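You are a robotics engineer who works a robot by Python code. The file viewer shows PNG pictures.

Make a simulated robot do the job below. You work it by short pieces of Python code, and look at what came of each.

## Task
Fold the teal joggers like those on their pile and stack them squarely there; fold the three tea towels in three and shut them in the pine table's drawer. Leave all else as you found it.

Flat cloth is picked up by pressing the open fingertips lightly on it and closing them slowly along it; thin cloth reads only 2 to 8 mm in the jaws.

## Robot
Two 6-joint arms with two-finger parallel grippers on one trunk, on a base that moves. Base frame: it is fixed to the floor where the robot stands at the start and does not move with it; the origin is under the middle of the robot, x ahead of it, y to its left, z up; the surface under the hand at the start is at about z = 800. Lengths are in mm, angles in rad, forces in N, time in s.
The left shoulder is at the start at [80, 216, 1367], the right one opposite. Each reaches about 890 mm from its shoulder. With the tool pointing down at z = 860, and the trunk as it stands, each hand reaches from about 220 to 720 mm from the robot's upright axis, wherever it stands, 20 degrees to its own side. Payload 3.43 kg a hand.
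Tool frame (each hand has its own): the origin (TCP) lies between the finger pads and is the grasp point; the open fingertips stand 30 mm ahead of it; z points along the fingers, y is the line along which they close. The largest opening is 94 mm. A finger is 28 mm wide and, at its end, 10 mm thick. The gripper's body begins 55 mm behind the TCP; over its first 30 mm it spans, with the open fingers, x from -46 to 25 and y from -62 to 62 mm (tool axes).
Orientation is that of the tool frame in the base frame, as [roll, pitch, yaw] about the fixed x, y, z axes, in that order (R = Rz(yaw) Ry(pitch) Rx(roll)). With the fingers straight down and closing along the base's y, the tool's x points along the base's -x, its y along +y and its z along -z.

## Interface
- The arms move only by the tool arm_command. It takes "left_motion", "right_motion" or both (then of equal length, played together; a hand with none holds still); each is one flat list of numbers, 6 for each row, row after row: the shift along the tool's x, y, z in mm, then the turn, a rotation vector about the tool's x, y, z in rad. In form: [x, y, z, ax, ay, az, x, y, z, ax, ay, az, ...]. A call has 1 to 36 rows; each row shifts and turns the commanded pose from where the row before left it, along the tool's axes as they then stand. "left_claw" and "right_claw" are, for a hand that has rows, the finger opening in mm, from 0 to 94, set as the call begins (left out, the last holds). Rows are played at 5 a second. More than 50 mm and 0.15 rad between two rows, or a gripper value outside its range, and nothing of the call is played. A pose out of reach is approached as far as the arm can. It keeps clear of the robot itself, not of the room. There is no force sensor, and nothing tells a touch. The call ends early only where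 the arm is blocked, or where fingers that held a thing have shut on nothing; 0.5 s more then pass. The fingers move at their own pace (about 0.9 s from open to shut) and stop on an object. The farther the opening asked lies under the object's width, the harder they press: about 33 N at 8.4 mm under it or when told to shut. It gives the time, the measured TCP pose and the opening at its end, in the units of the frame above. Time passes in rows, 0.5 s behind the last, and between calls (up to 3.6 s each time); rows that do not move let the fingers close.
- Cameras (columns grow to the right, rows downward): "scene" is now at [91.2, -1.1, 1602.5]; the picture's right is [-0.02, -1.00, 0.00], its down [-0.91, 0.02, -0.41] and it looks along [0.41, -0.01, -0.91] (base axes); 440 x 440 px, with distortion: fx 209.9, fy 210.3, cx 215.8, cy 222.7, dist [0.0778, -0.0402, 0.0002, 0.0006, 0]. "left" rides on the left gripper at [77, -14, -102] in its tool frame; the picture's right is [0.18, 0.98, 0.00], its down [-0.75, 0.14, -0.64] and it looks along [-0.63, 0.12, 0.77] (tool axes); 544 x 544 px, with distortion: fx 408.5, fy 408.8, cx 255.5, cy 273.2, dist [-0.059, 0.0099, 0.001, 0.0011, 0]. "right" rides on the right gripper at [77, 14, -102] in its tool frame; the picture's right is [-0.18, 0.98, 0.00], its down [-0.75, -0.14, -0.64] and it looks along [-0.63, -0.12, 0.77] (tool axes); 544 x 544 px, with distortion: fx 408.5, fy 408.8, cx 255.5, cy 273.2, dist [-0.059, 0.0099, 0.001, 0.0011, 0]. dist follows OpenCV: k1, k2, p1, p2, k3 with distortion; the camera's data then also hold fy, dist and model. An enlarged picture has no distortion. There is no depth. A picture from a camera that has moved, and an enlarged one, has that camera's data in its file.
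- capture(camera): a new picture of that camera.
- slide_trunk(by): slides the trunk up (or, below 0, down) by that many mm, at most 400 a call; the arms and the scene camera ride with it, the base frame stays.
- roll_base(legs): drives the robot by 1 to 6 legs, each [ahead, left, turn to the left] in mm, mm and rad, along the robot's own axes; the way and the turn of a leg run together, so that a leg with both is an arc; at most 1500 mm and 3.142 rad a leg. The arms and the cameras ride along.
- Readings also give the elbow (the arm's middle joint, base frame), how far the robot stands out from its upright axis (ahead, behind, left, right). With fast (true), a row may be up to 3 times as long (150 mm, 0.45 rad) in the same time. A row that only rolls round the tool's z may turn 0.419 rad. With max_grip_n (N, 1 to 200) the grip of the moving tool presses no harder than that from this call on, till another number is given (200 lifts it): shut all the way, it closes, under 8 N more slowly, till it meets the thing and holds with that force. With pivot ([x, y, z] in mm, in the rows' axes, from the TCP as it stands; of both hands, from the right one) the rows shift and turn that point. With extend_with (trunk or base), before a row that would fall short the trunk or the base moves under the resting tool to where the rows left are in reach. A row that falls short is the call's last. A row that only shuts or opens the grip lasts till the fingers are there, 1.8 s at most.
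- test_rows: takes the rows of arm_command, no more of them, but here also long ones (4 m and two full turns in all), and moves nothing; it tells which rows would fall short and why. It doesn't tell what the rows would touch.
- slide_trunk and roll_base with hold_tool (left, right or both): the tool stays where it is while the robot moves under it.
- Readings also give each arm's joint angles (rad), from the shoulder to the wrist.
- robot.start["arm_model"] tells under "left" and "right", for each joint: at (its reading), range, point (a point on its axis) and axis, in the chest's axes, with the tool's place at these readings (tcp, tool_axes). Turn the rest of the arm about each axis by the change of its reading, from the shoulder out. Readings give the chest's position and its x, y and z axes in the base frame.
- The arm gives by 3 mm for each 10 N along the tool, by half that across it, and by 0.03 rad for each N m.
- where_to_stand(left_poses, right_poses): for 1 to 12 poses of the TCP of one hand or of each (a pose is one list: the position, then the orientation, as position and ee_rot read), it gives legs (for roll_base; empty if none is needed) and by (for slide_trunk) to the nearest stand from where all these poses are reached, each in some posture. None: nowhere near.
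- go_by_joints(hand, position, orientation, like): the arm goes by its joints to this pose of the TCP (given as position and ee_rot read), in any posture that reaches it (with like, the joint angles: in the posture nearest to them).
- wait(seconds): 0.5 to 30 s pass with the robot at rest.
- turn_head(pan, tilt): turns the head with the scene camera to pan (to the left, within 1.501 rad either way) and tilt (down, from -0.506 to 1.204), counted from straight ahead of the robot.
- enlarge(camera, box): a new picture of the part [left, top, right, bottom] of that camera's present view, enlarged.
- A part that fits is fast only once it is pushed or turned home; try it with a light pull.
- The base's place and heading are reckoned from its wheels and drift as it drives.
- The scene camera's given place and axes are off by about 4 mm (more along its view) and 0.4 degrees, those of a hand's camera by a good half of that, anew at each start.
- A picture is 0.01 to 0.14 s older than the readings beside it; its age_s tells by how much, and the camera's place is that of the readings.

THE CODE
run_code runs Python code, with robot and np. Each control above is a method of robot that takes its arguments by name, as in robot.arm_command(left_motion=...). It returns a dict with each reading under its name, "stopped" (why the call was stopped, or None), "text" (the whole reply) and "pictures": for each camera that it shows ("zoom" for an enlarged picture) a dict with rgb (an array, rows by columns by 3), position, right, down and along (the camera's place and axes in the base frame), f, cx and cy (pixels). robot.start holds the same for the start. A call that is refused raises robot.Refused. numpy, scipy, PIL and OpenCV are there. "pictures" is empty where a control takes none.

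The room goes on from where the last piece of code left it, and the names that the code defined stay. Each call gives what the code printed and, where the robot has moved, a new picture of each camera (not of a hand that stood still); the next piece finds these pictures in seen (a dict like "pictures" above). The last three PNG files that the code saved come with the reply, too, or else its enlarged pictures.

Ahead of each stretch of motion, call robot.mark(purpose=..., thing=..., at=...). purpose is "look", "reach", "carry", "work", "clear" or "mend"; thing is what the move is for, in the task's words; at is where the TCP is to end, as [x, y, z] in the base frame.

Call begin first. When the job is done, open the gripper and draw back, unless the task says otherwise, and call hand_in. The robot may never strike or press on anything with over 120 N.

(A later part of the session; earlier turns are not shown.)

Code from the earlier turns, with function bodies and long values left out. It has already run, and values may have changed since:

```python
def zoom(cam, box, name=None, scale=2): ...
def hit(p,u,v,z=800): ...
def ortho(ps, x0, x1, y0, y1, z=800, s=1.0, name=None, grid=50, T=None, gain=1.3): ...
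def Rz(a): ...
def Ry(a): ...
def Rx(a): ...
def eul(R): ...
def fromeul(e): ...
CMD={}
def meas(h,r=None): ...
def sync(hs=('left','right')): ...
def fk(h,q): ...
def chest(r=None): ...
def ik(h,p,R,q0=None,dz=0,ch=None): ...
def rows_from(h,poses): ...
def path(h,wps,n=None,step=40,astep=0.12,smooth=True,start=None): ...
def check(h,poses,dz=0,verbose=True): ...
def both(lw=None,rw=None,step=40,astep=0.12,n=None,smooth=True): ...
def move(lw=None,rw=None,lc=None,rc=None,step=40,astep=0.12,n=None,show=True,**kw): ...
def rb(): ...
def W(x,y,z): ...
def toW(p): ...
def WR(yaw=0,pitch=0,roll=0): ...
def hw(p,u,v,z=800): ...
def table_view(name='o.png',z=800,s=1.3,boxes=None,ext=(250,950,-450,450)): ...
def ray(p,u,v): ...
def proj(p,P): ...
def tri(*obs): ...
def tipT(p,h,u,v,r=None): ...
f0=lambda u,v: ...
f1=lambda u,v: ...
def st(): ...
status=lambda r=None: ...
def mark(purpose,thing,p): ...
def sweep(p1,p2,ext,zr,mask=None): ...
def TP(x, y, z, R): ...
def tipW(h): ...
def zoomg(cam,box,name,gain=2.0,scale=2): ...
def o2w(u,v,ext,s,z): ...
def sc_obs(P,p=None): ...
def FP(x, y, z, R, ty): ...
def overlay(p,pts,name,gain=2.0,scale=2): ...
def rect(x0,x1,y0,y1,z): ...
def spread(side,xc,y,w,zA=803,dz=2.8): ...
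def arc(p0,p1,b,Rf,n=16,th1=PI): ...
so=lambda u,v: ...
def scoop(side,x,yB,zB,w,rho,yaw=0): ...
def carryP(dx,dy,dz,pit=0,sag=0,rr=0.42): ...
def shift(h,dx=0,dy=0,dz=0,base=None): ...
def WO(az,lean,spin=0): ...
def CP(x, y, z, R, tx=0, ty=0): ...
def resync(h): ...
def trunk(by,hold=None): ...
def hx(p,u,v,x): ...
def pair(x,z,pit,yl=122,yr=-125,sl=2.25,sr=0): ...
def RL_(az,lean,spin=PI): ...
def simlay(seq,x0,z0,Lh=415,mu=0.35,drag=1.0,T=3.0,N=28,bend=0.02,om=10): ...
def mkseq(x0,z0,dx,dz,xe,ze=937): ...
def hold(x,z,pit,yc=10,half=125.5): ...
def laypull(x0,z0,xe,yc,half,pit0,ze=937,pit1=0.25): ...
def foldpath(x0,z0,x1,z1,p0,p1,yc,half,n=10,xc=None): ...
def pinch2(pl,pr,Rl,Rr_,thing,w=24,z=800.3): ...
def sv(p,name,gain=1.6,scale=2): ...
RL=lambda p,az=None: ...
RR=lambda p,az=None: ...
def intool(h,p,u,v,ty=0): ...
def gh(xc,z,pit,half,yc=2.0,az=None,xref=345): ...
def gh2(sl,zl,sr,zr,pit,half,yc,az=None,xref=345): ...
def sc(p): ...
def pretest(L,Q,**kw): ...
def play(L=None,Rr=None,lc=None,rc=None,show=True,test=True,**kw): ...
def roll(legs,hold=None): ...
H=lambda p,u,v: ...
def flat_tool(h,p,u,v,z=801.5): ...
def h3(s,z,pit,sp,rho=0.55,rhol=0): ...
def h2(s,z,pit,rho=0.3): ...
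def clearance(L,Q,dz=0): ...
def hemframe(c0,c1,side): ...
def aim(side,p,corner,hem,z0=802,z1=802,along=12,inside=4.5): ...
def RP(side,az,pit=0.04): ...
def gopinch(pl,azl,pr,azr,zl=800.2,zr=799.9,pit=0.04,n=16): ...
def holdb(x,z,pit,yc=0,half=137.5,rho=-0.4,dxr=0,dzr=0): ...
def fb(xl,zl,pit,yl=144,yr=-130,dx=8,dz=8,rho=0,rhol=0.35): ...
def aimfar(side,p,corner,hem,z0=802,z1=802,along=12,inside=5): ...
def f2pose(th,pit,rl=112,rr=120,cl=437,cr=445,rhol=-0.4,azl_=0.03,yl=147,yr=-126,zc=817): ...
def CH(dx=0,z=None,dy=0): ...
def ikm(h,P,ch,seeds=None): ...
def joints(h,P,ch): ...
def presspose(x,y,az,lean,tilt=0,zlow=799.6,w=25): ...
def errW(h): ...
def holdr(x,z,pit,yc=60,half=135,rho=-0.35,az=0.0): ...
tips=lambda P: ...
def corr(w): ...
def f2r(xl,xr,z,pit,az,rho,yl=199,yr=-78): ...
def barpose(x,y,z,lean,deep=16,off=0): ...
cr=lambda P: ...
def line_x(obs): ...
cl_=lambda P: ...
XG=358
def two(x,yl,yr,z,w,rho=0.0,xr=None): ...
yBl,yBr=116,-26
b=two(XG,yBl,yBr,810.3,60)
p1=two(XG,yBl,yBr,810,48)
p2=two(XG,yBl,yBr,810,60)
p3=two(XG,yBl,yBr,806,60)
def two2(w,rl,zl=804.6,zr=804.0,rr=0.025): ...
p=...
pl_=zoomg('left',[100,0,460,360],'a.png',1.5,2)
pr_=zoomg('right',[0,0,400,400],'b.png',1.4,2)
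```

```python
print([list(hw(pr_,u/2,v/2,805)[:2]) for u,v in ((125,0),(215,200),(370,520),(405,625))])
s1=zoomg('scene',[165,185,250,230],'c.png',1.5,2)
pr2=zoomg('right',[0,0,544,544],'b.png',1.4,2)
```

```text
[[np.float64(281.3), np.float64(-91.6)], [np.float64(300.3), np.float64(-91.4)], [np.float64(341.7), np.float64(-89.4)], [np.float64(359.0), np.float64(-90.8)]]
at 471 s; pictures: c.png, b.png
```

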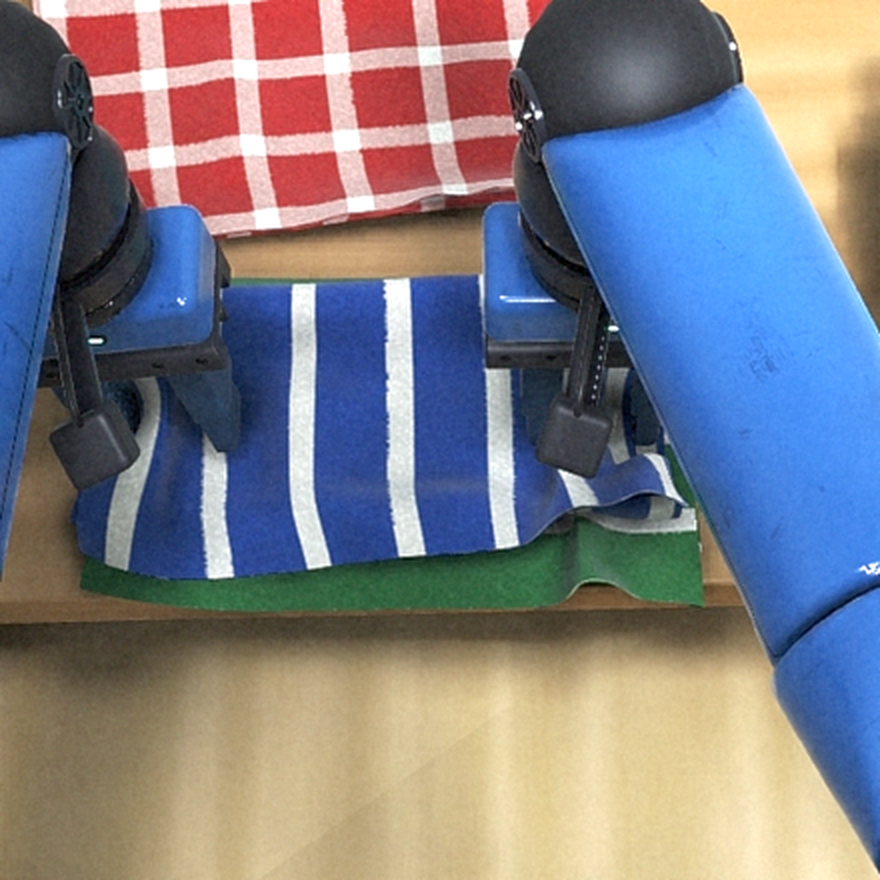

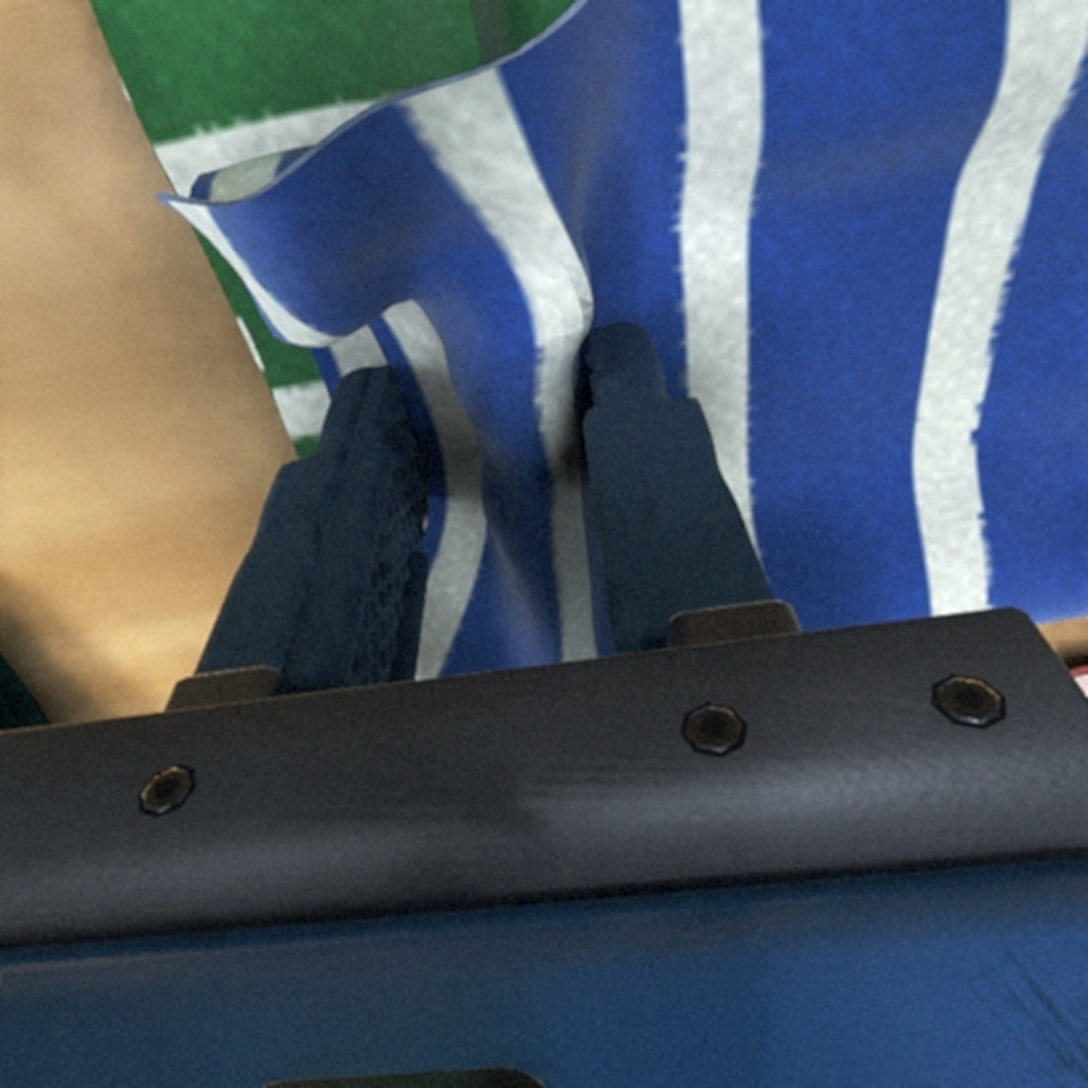

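```python
P=[two2(27,0.2),two2(20,0.25),two2(16,0.28,805),two2(16,0.28,805)]
play([p[0] for p in P],[p[1] for p in P],lc=0,rc=0,max_grip_n=26)
pl_=zoomg('left',[100,0,460,360],'a.png',1.5,2); pr_=zoomg('right',[0,0,400,400],'b.png',1.4,2)
```

```text
t 472.1 
left W [358.5 133.3 834.7] w 13.3 err [ 1.5 -0.8  3.7] rot err [-0.004 -0.003  0.   ] q [-0.05  0.32  0.    1.25  0.28 -1.56  0.05]
right W [358.3 -36.7 836.4] w 11.3 err [-0.3 -1.1  5.6] rot err [-0.002 -0.007  0.   ] q [-0.36  0.42  0.    1.12  0.02 -1.54  0.35]
at 472 s; pictures: scene, right, left, a.png, b.png
```

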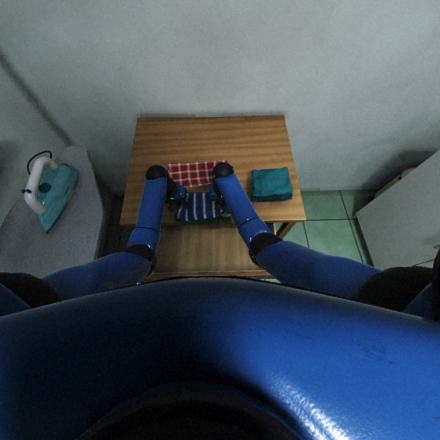

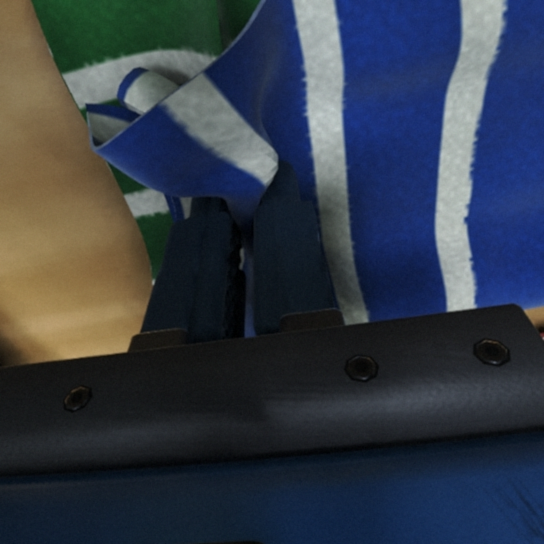

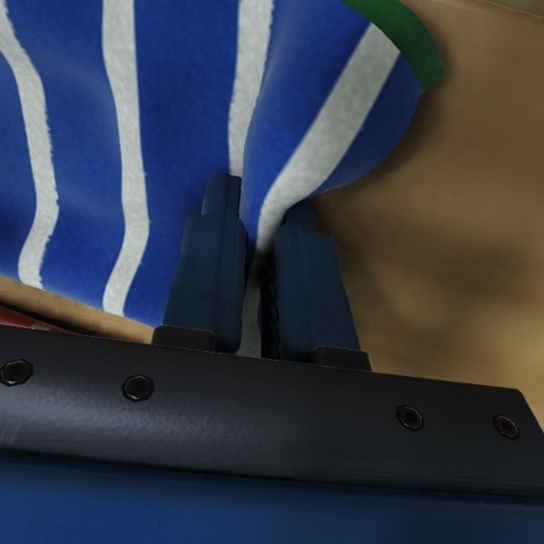

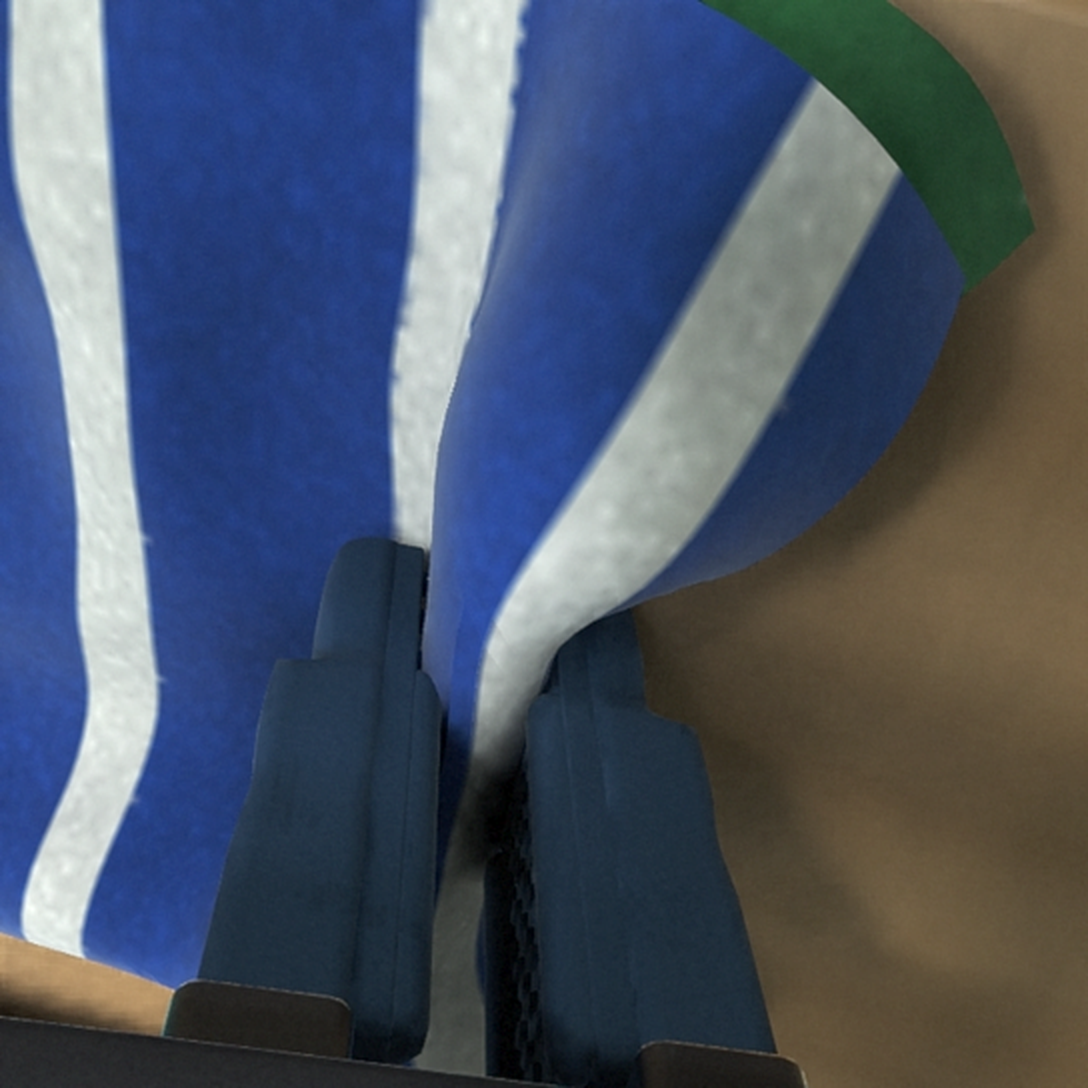

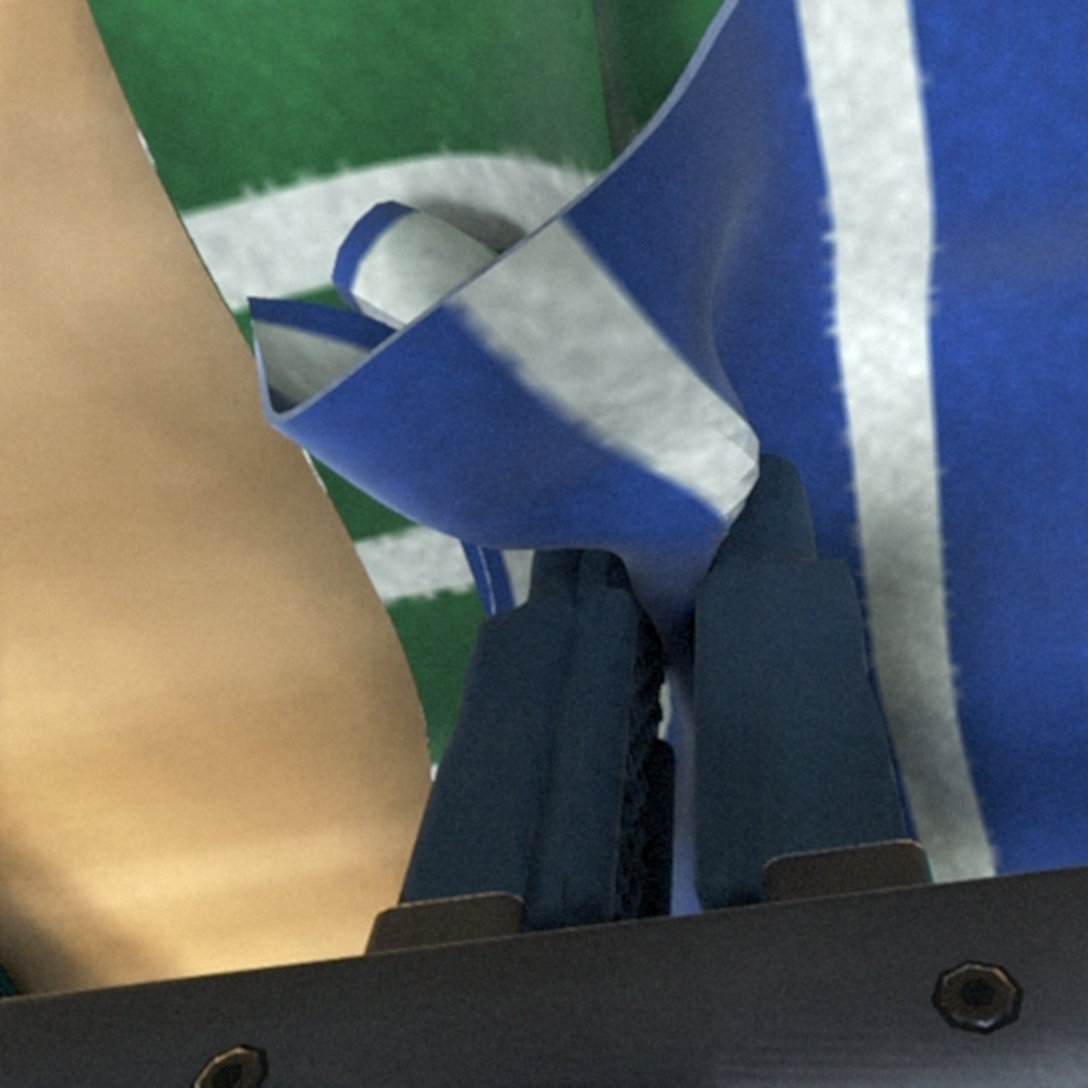

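```python
mark('carry','green and blue tea towels',W(180,85,745))
gL,gR=CMD['left'],CMD['right']
def carry(dx,dy,dz,inw=0): return shift('left',dx,dy-inw,dz,gL),shift('right',dx,dy+inw,dz,gR)
p=carry(0,0,45,1.5)
move([p[0]],[p[1]],step=14,lc=0,rc=0,max_grip_n=30)
s1=zoomg('scene',[160,175,255,240],'c.png',1.5,2)
pl_=zoomg('left',[0,0,544,544],'a.png',1.5,2); pr_=zoomg('right',[0,0,544,544],'b.png',1.4,2)
```

```text
t 473.4 
left W [358.  130.6 876.3] w 11.0 err [ 1.1 -2.   0.3] rot err [ 0. -0.  0.] q [-0.05  0.31  0.    1.4   0.28 -1.69  0.1 ]
right W [357.4 -34.6 878.3] w 9.5 err [-1.3 -0.5  2.5] rot err [-0.004 -0.004  0.001] q [-0.37  0.41  0.    1.28  0.02 -1.68  0.36]
at 474 s; pictures: scene, right, left, c.png, a.png, b.png
```

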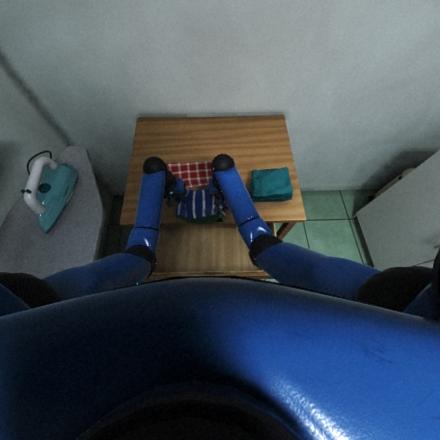

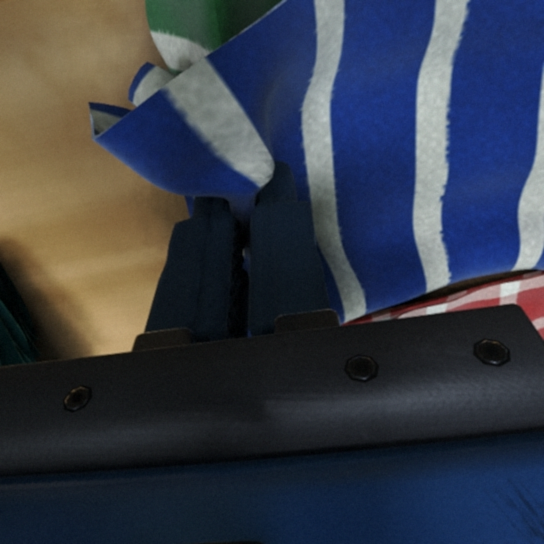

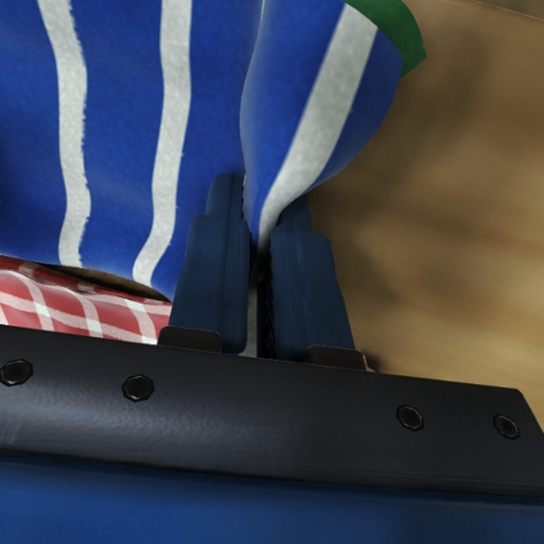

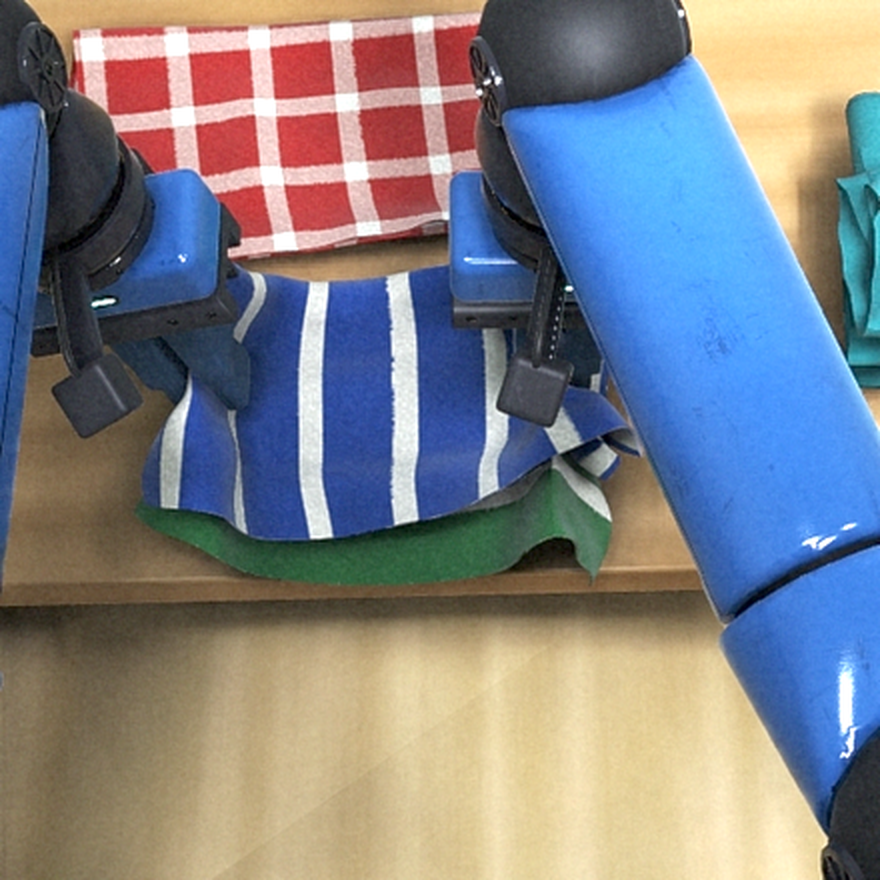

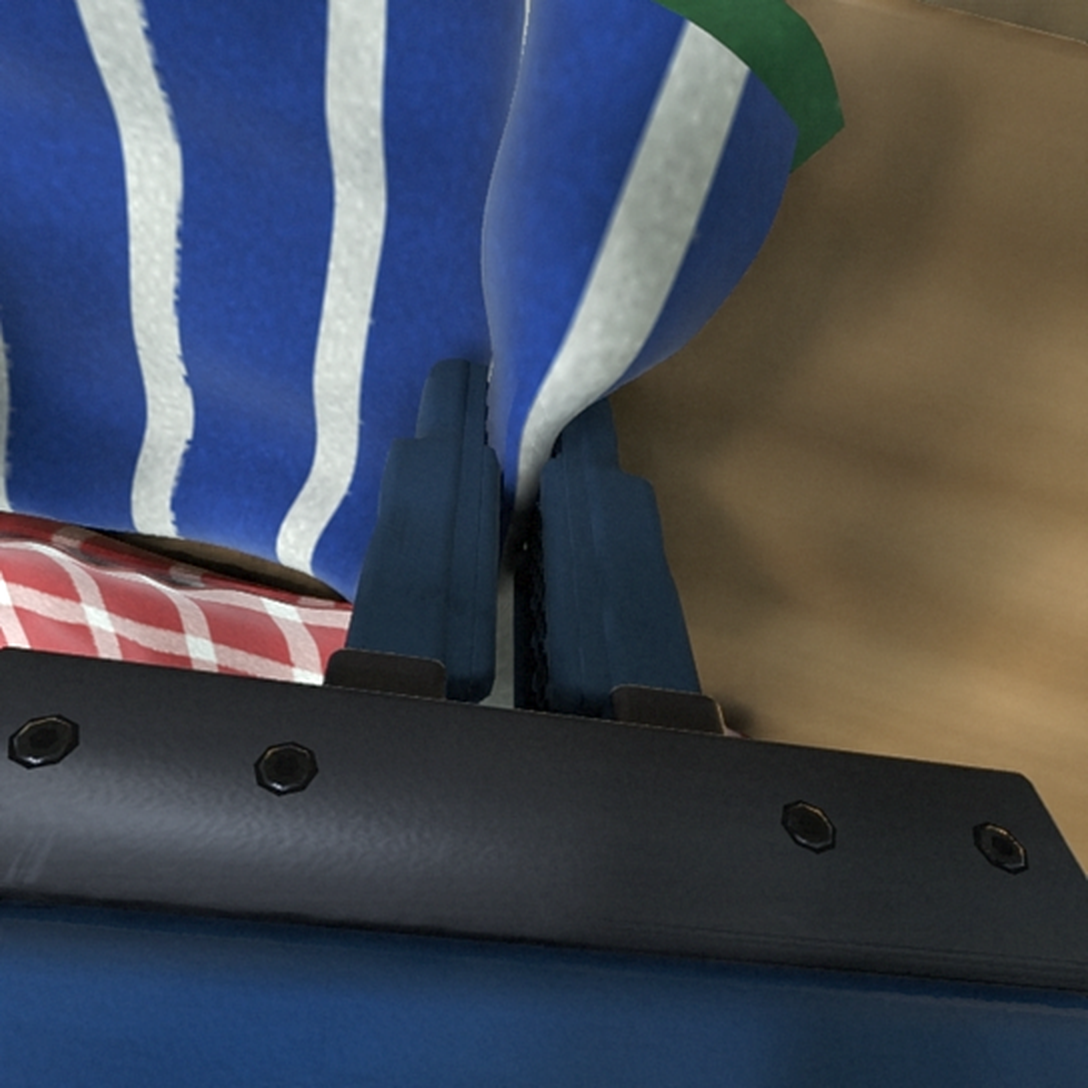

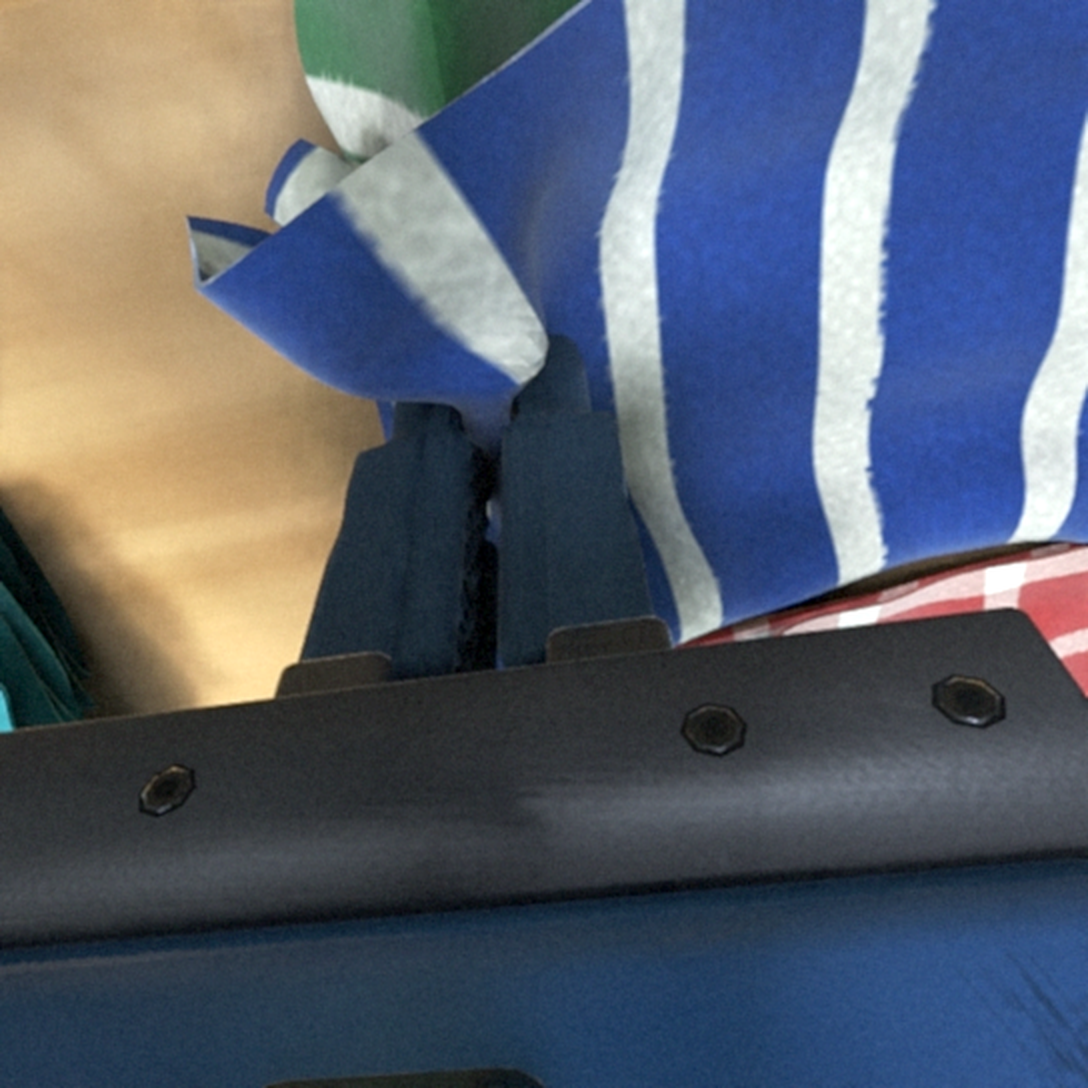

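```python
tL=toW(gL[0]+30*gL[1][:,2]); tR=toW(gR[0]+30*gR[1][:,2]); print(tL,tR)
def cy(dx,dy,dzl,dzr,rl=0.28,rr=0.025,dyl=0):
    return TP(tL[0]+dx,tL[1]+dy-1.5+dyl,tL[2]+dzl,WR(0,0,-rl)),TP(tR[0]+dx,tR[1]+dy+1.5,tR[2]+dzr,WR(0,0,rr))
wp=[cy(-40,-12,54,54),cy(-130,-38,50,46,0.3,-0.03),cy(-172,-50,25,12,0.32,-0.08),cy(-180,-52,-16,-36,0.33,-0.12)]
L,Q=both([w[0] for w in wp],[w[1] for w in wp],step=26)
wp2=[cy(-173,-30,-36,-60,0.33,-0.12),cy(-166,-6,-52,-80,0.33,-0.1)]
L2=[w[0] for w in wp2]; Q2=[w[1] for w in wp2]
print(len(L),check('left',L+L2)[0],check('right',Q+Q2)[0],clearance(L+L2,Q+Q2),pretest(L+L2,Q+Q2))
```

```text
[356.92238596 125.80531987 802.15338591] [358.63201764 -34.8097433  800.81561018]
12 1.0695641777359303e-12 1.6526144486672486e-12 [167. 167. 167. 167. 167. 167. 167. 165. 164. 162. 161. 160. 160. 161.] every row is in reach
at 474 s; pictures: scene
```

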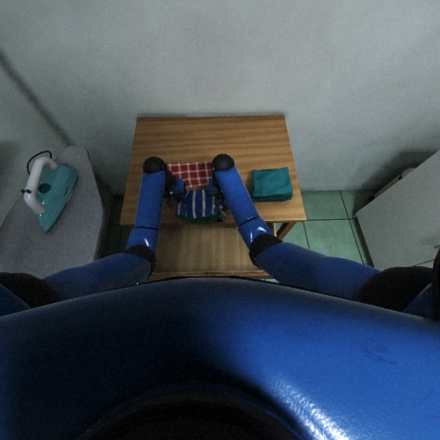

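```python
wp=[cy(-40,-12,54,54),cy(-130,-36,52,52,0.3,-0.02),cy(-168,-47,40,36,0.31,-0.06),cy(-180,-52,12,0,0.32,-0.09),cy(-180,-52,-16,-36,0.33,-0.12)]
L,Q=both([w[0] for w in wp],[w[1] for w in wp],step=26)
play(L,Q); print(tipW('left'),tipW('right'))
s1=zoomg('scene',[150,200,260,285],'c.png',1.5,2)
pl_=zoomg('left',[0,0,544,544],'a.png',1.5,2); pr_=zoomg('right',[0,0,544,544],'b.png',1.4,2)
```

```text
t 476.6 
left W [177.7  80.2 814.6] w 11.0 err [ 0.8 -1.8  0.1] rot err [ 0.003 -0.004  0.002] q [-0.24 -0.17  0.    1.77  0.32 -1.52  0.24]
right W [178.  -82.5 796.3] w 9.4 err [-0.7 -0.8  1.7] rot err [-0.002 -0.007  0.003] q [-0.51 -0.08  0.    1.65 -0.11 -1.63  0.49]
[177.8  70.6 786.2] [178.2 -86.1 766.5]
at 477 s; pictures: scene, right, left, c.png, a.png, b.png
```

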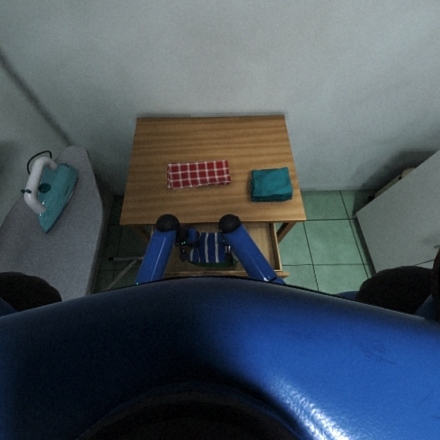

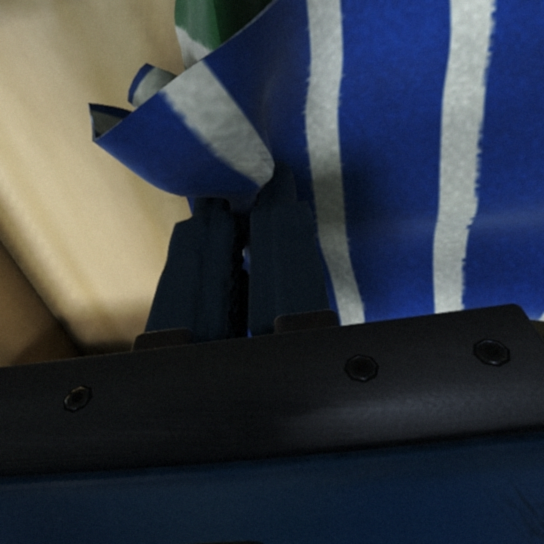

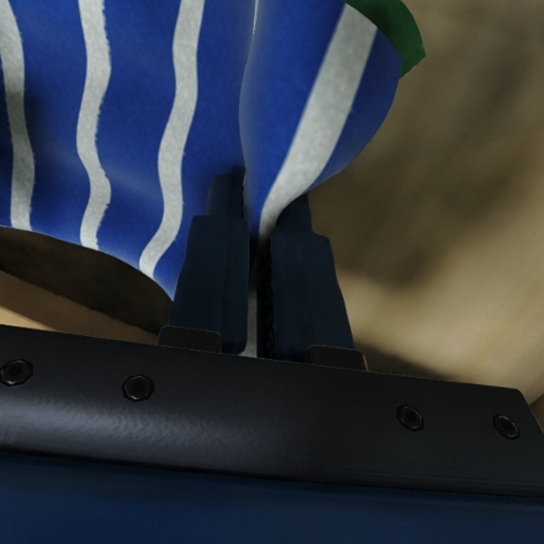

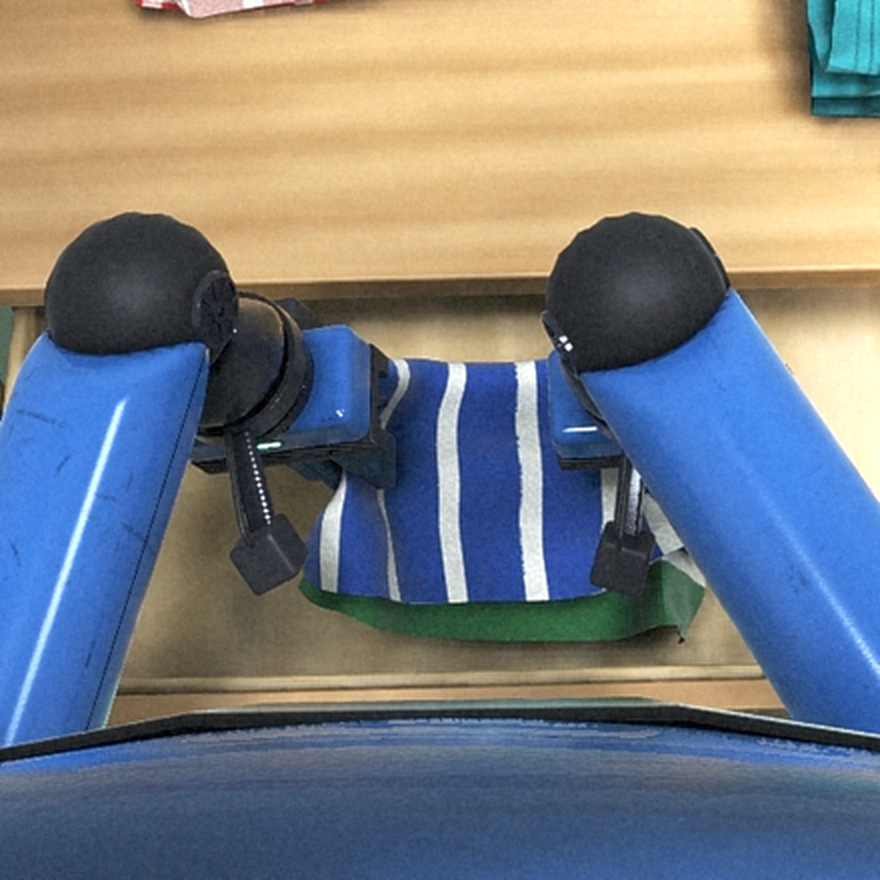

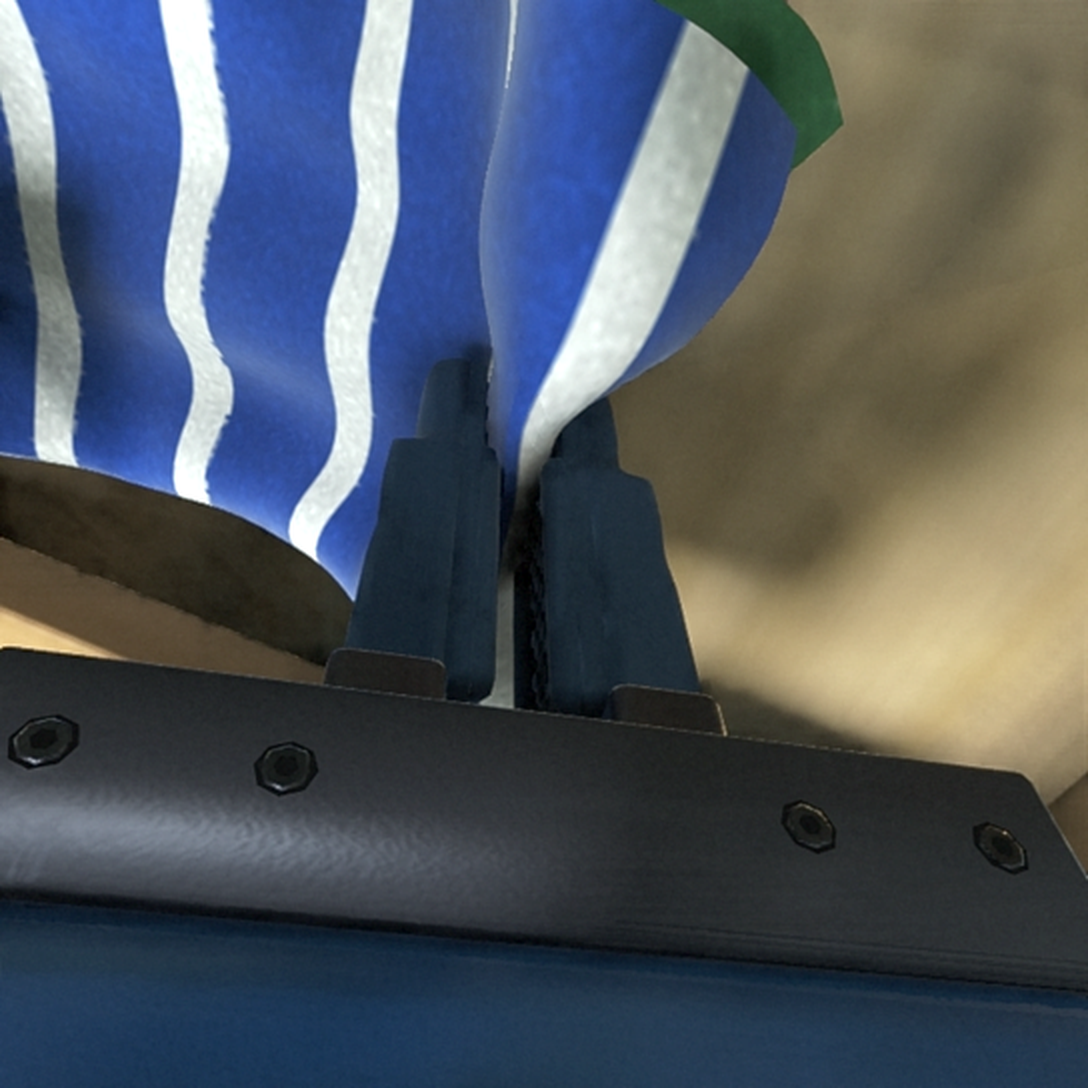

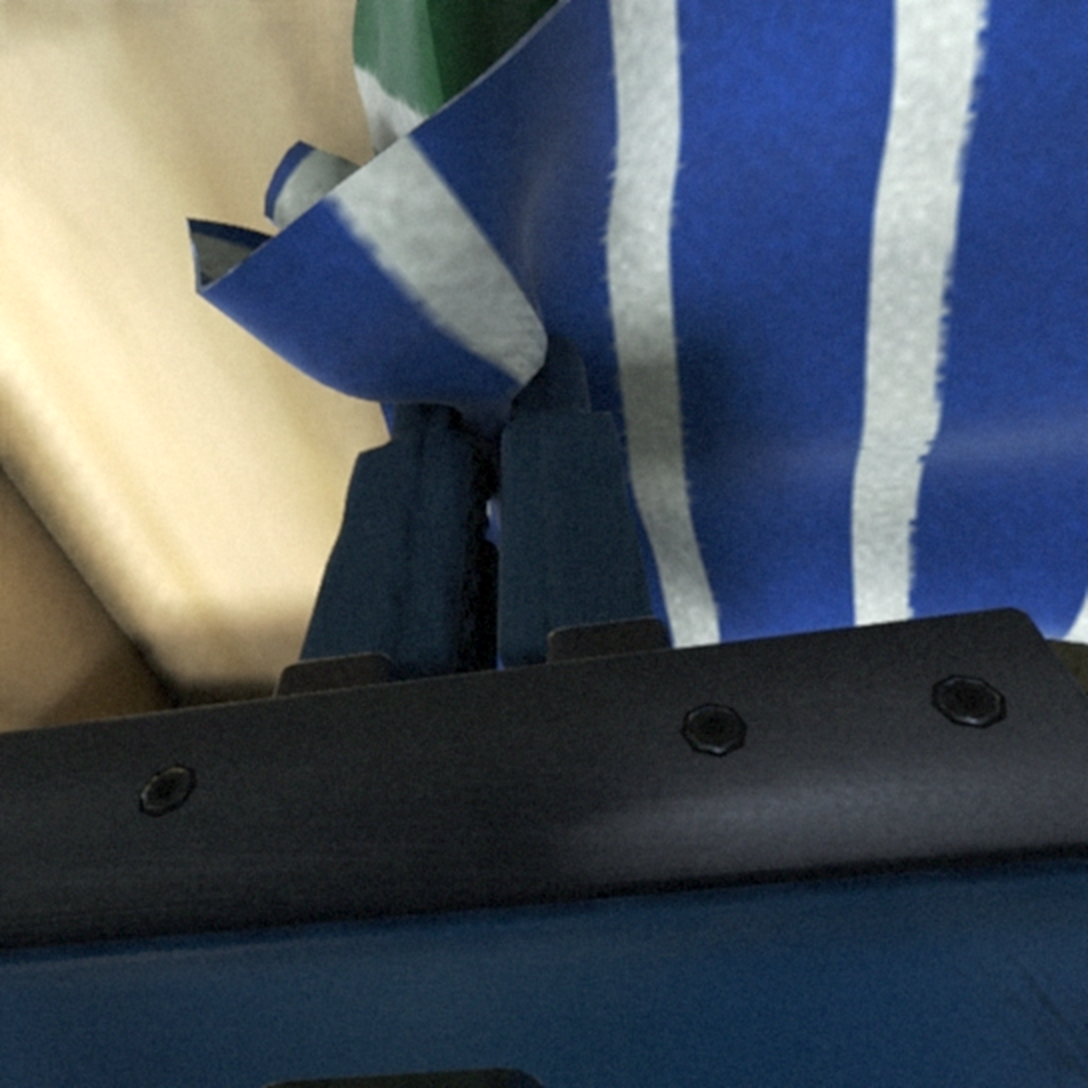

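```python
wp=[cy(-179,-40,-30,-49,0.33,-0.13),cy(-177,-12,-43,-63,0.33,-0.13),cy(-175,22,-53,-78,0.33,-0.1)]
L,Q=both([w[0] for w in wp],[w[1] for w in wp],step=14)
play(L,Q); print(tipW('left'),tipW('right'))
s1=zoomg('scene',[140,200,250,285],'c.png',1.5,2)
pl_=zoomg('left',[0,0,544,544],'a.png',1.5,2); pr_=zoomg('right',[0,0,544,544],'b.png',1.4,2)
```

```text
t 478.8 
left W [182.6 154.2 778. ] w 11.0 err [ 0.7 -1.8  0.5] rot err [ 0.003 -0.004  0.002] q [ 0.02 -0.17  0.    1.66  0.33 -1.49 -0.04]
right W [183.5  -8.9 754.4] w 9.4 err [-0.2 -0.6  1.7] rot err [-0.001 -0.005 -0.002] q [-0.66  0.07  0.    1.36 -0.08 -1.48  0.67]
[182.7 144.6 749.6] [183.6 -11.9 724.5]
at 479 s; pictures: scene, right, left, c.png, a.png, b.png
```

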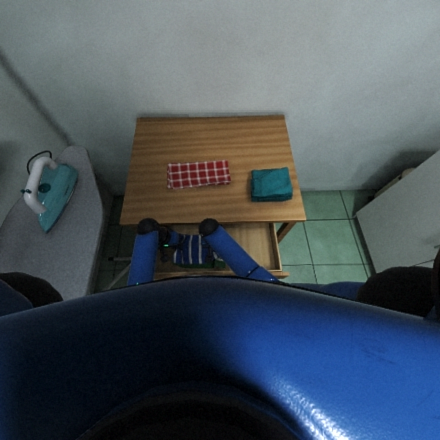

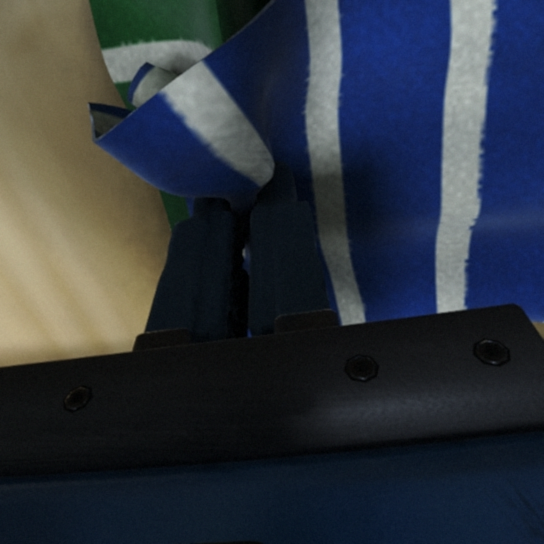

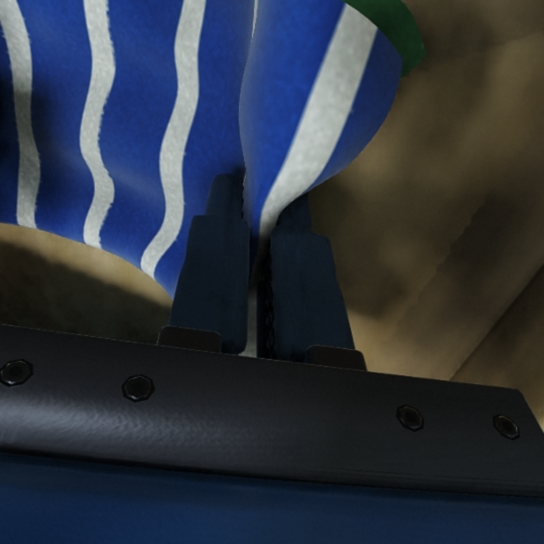

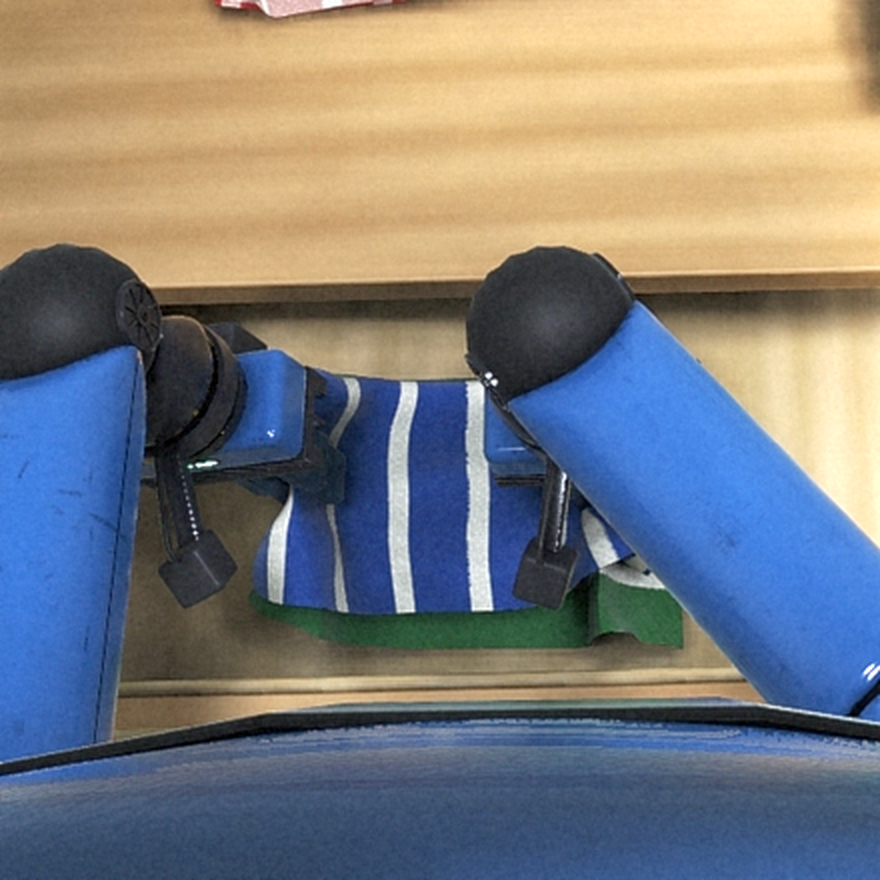

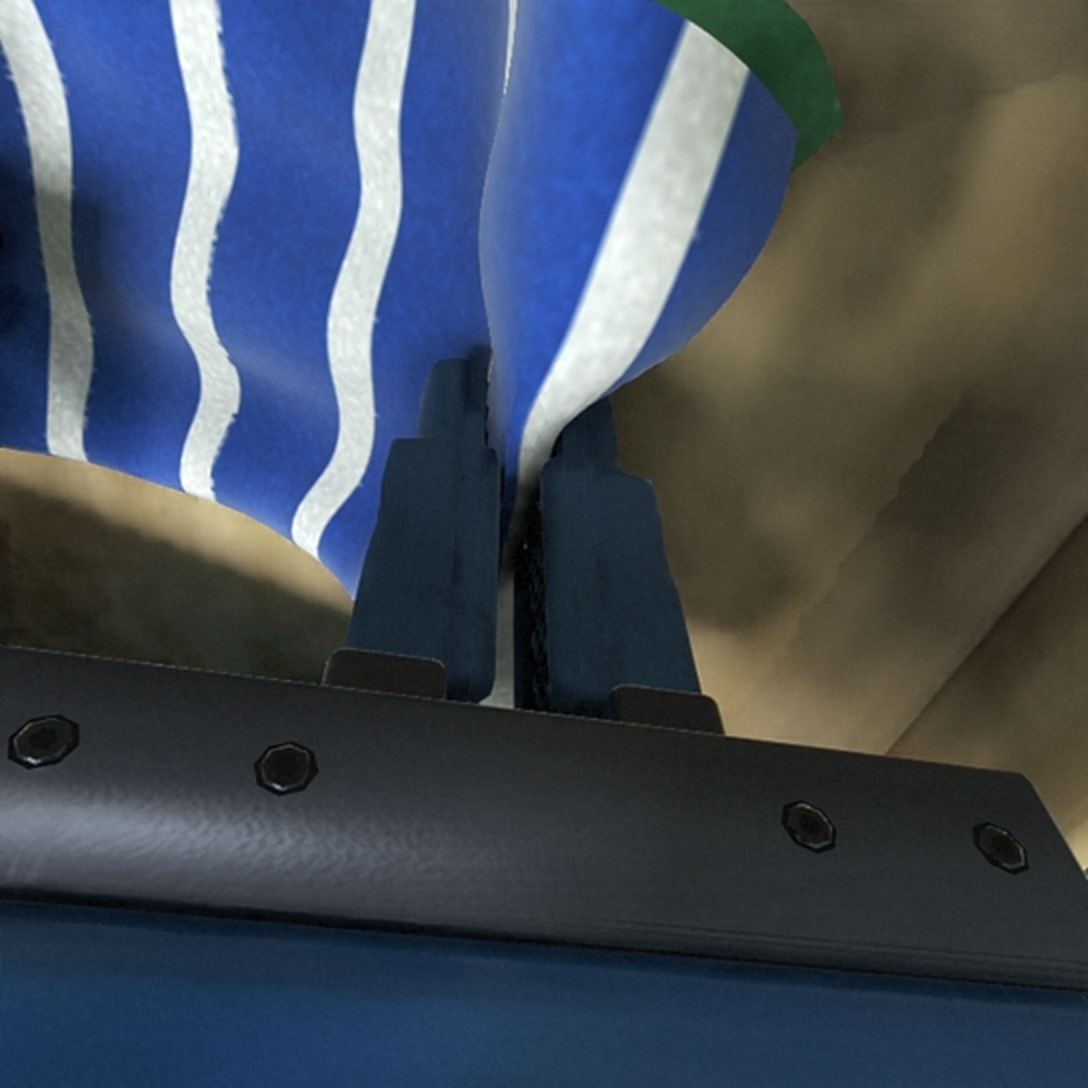

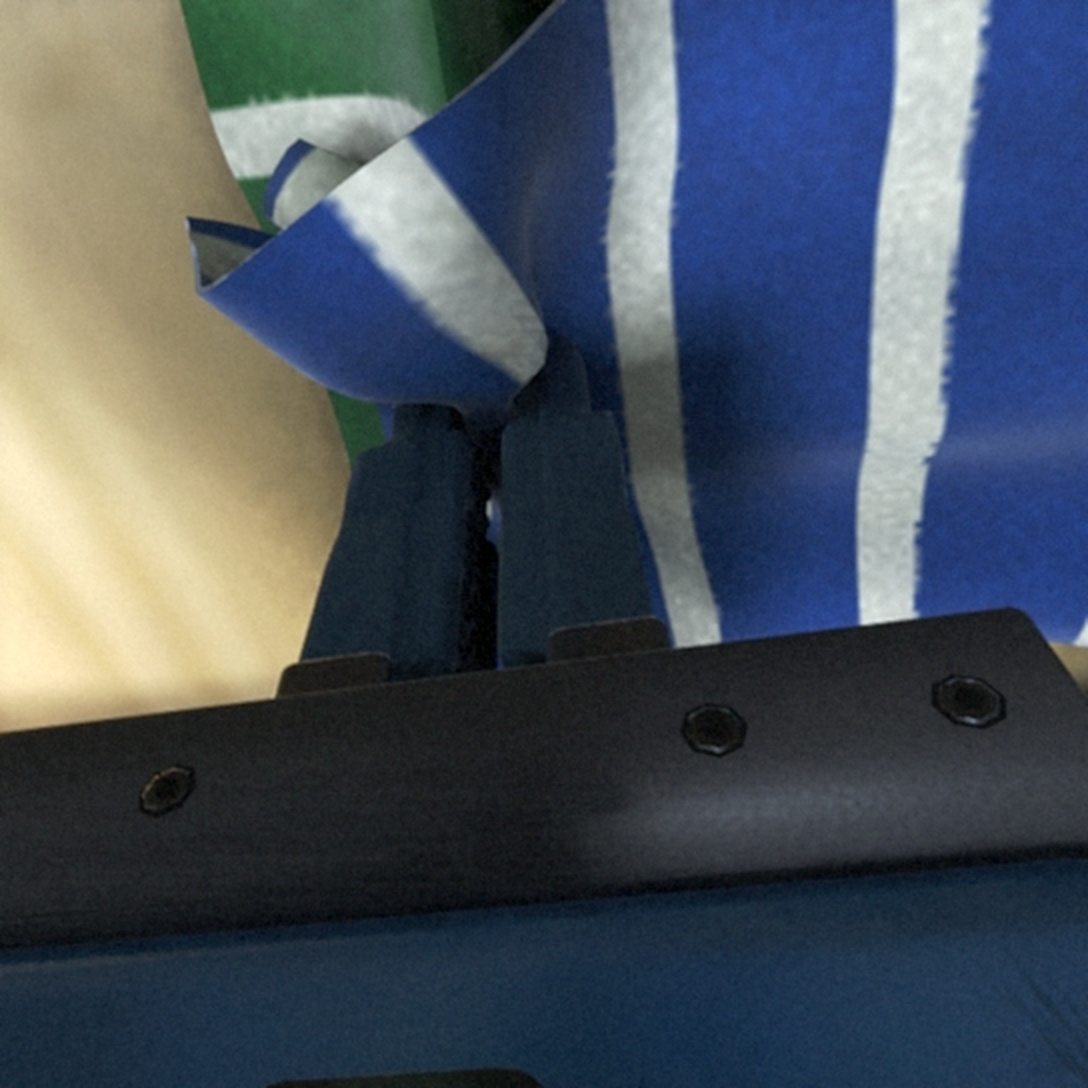

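```python
wp=[cy(-174,22,-68,-80,0.3,-0.05,-5),cy(-173,22,-80,-82,0.28,0.0,-8),cy(-173,22,-86,-86,0.28,0.025,2)]
L,Q=both([w[0] for w in wp],[w[1] for w in wp],step=12)
play(L,Q); print(tipW('left'),tipW('right'))
s1=zoomg('scene',[140,200,250,285],'c.png',1.5,2)
```

```text
t 480.3 
left W [184.9 155.5 746.5] w 11.0 err [ 0.9 -1.1  1.5] rot err [-0.007 -0.001  0.003] q [-0.   -0.14  0.    1.54  0.29 -1.4  -0.04]
right W [185.6 -12.7 747. ] w 9.4 err [-0.  -0.6  2.2] rot err [-0.004 -0.004  0.003] q [-0.6   0.03  0.    1.39  0.02 -1.4   0.58]
[185.  147.  717.7] [185.8 -12.  717. ]
at 480 s; pictures: scene, right, left, c.png
```

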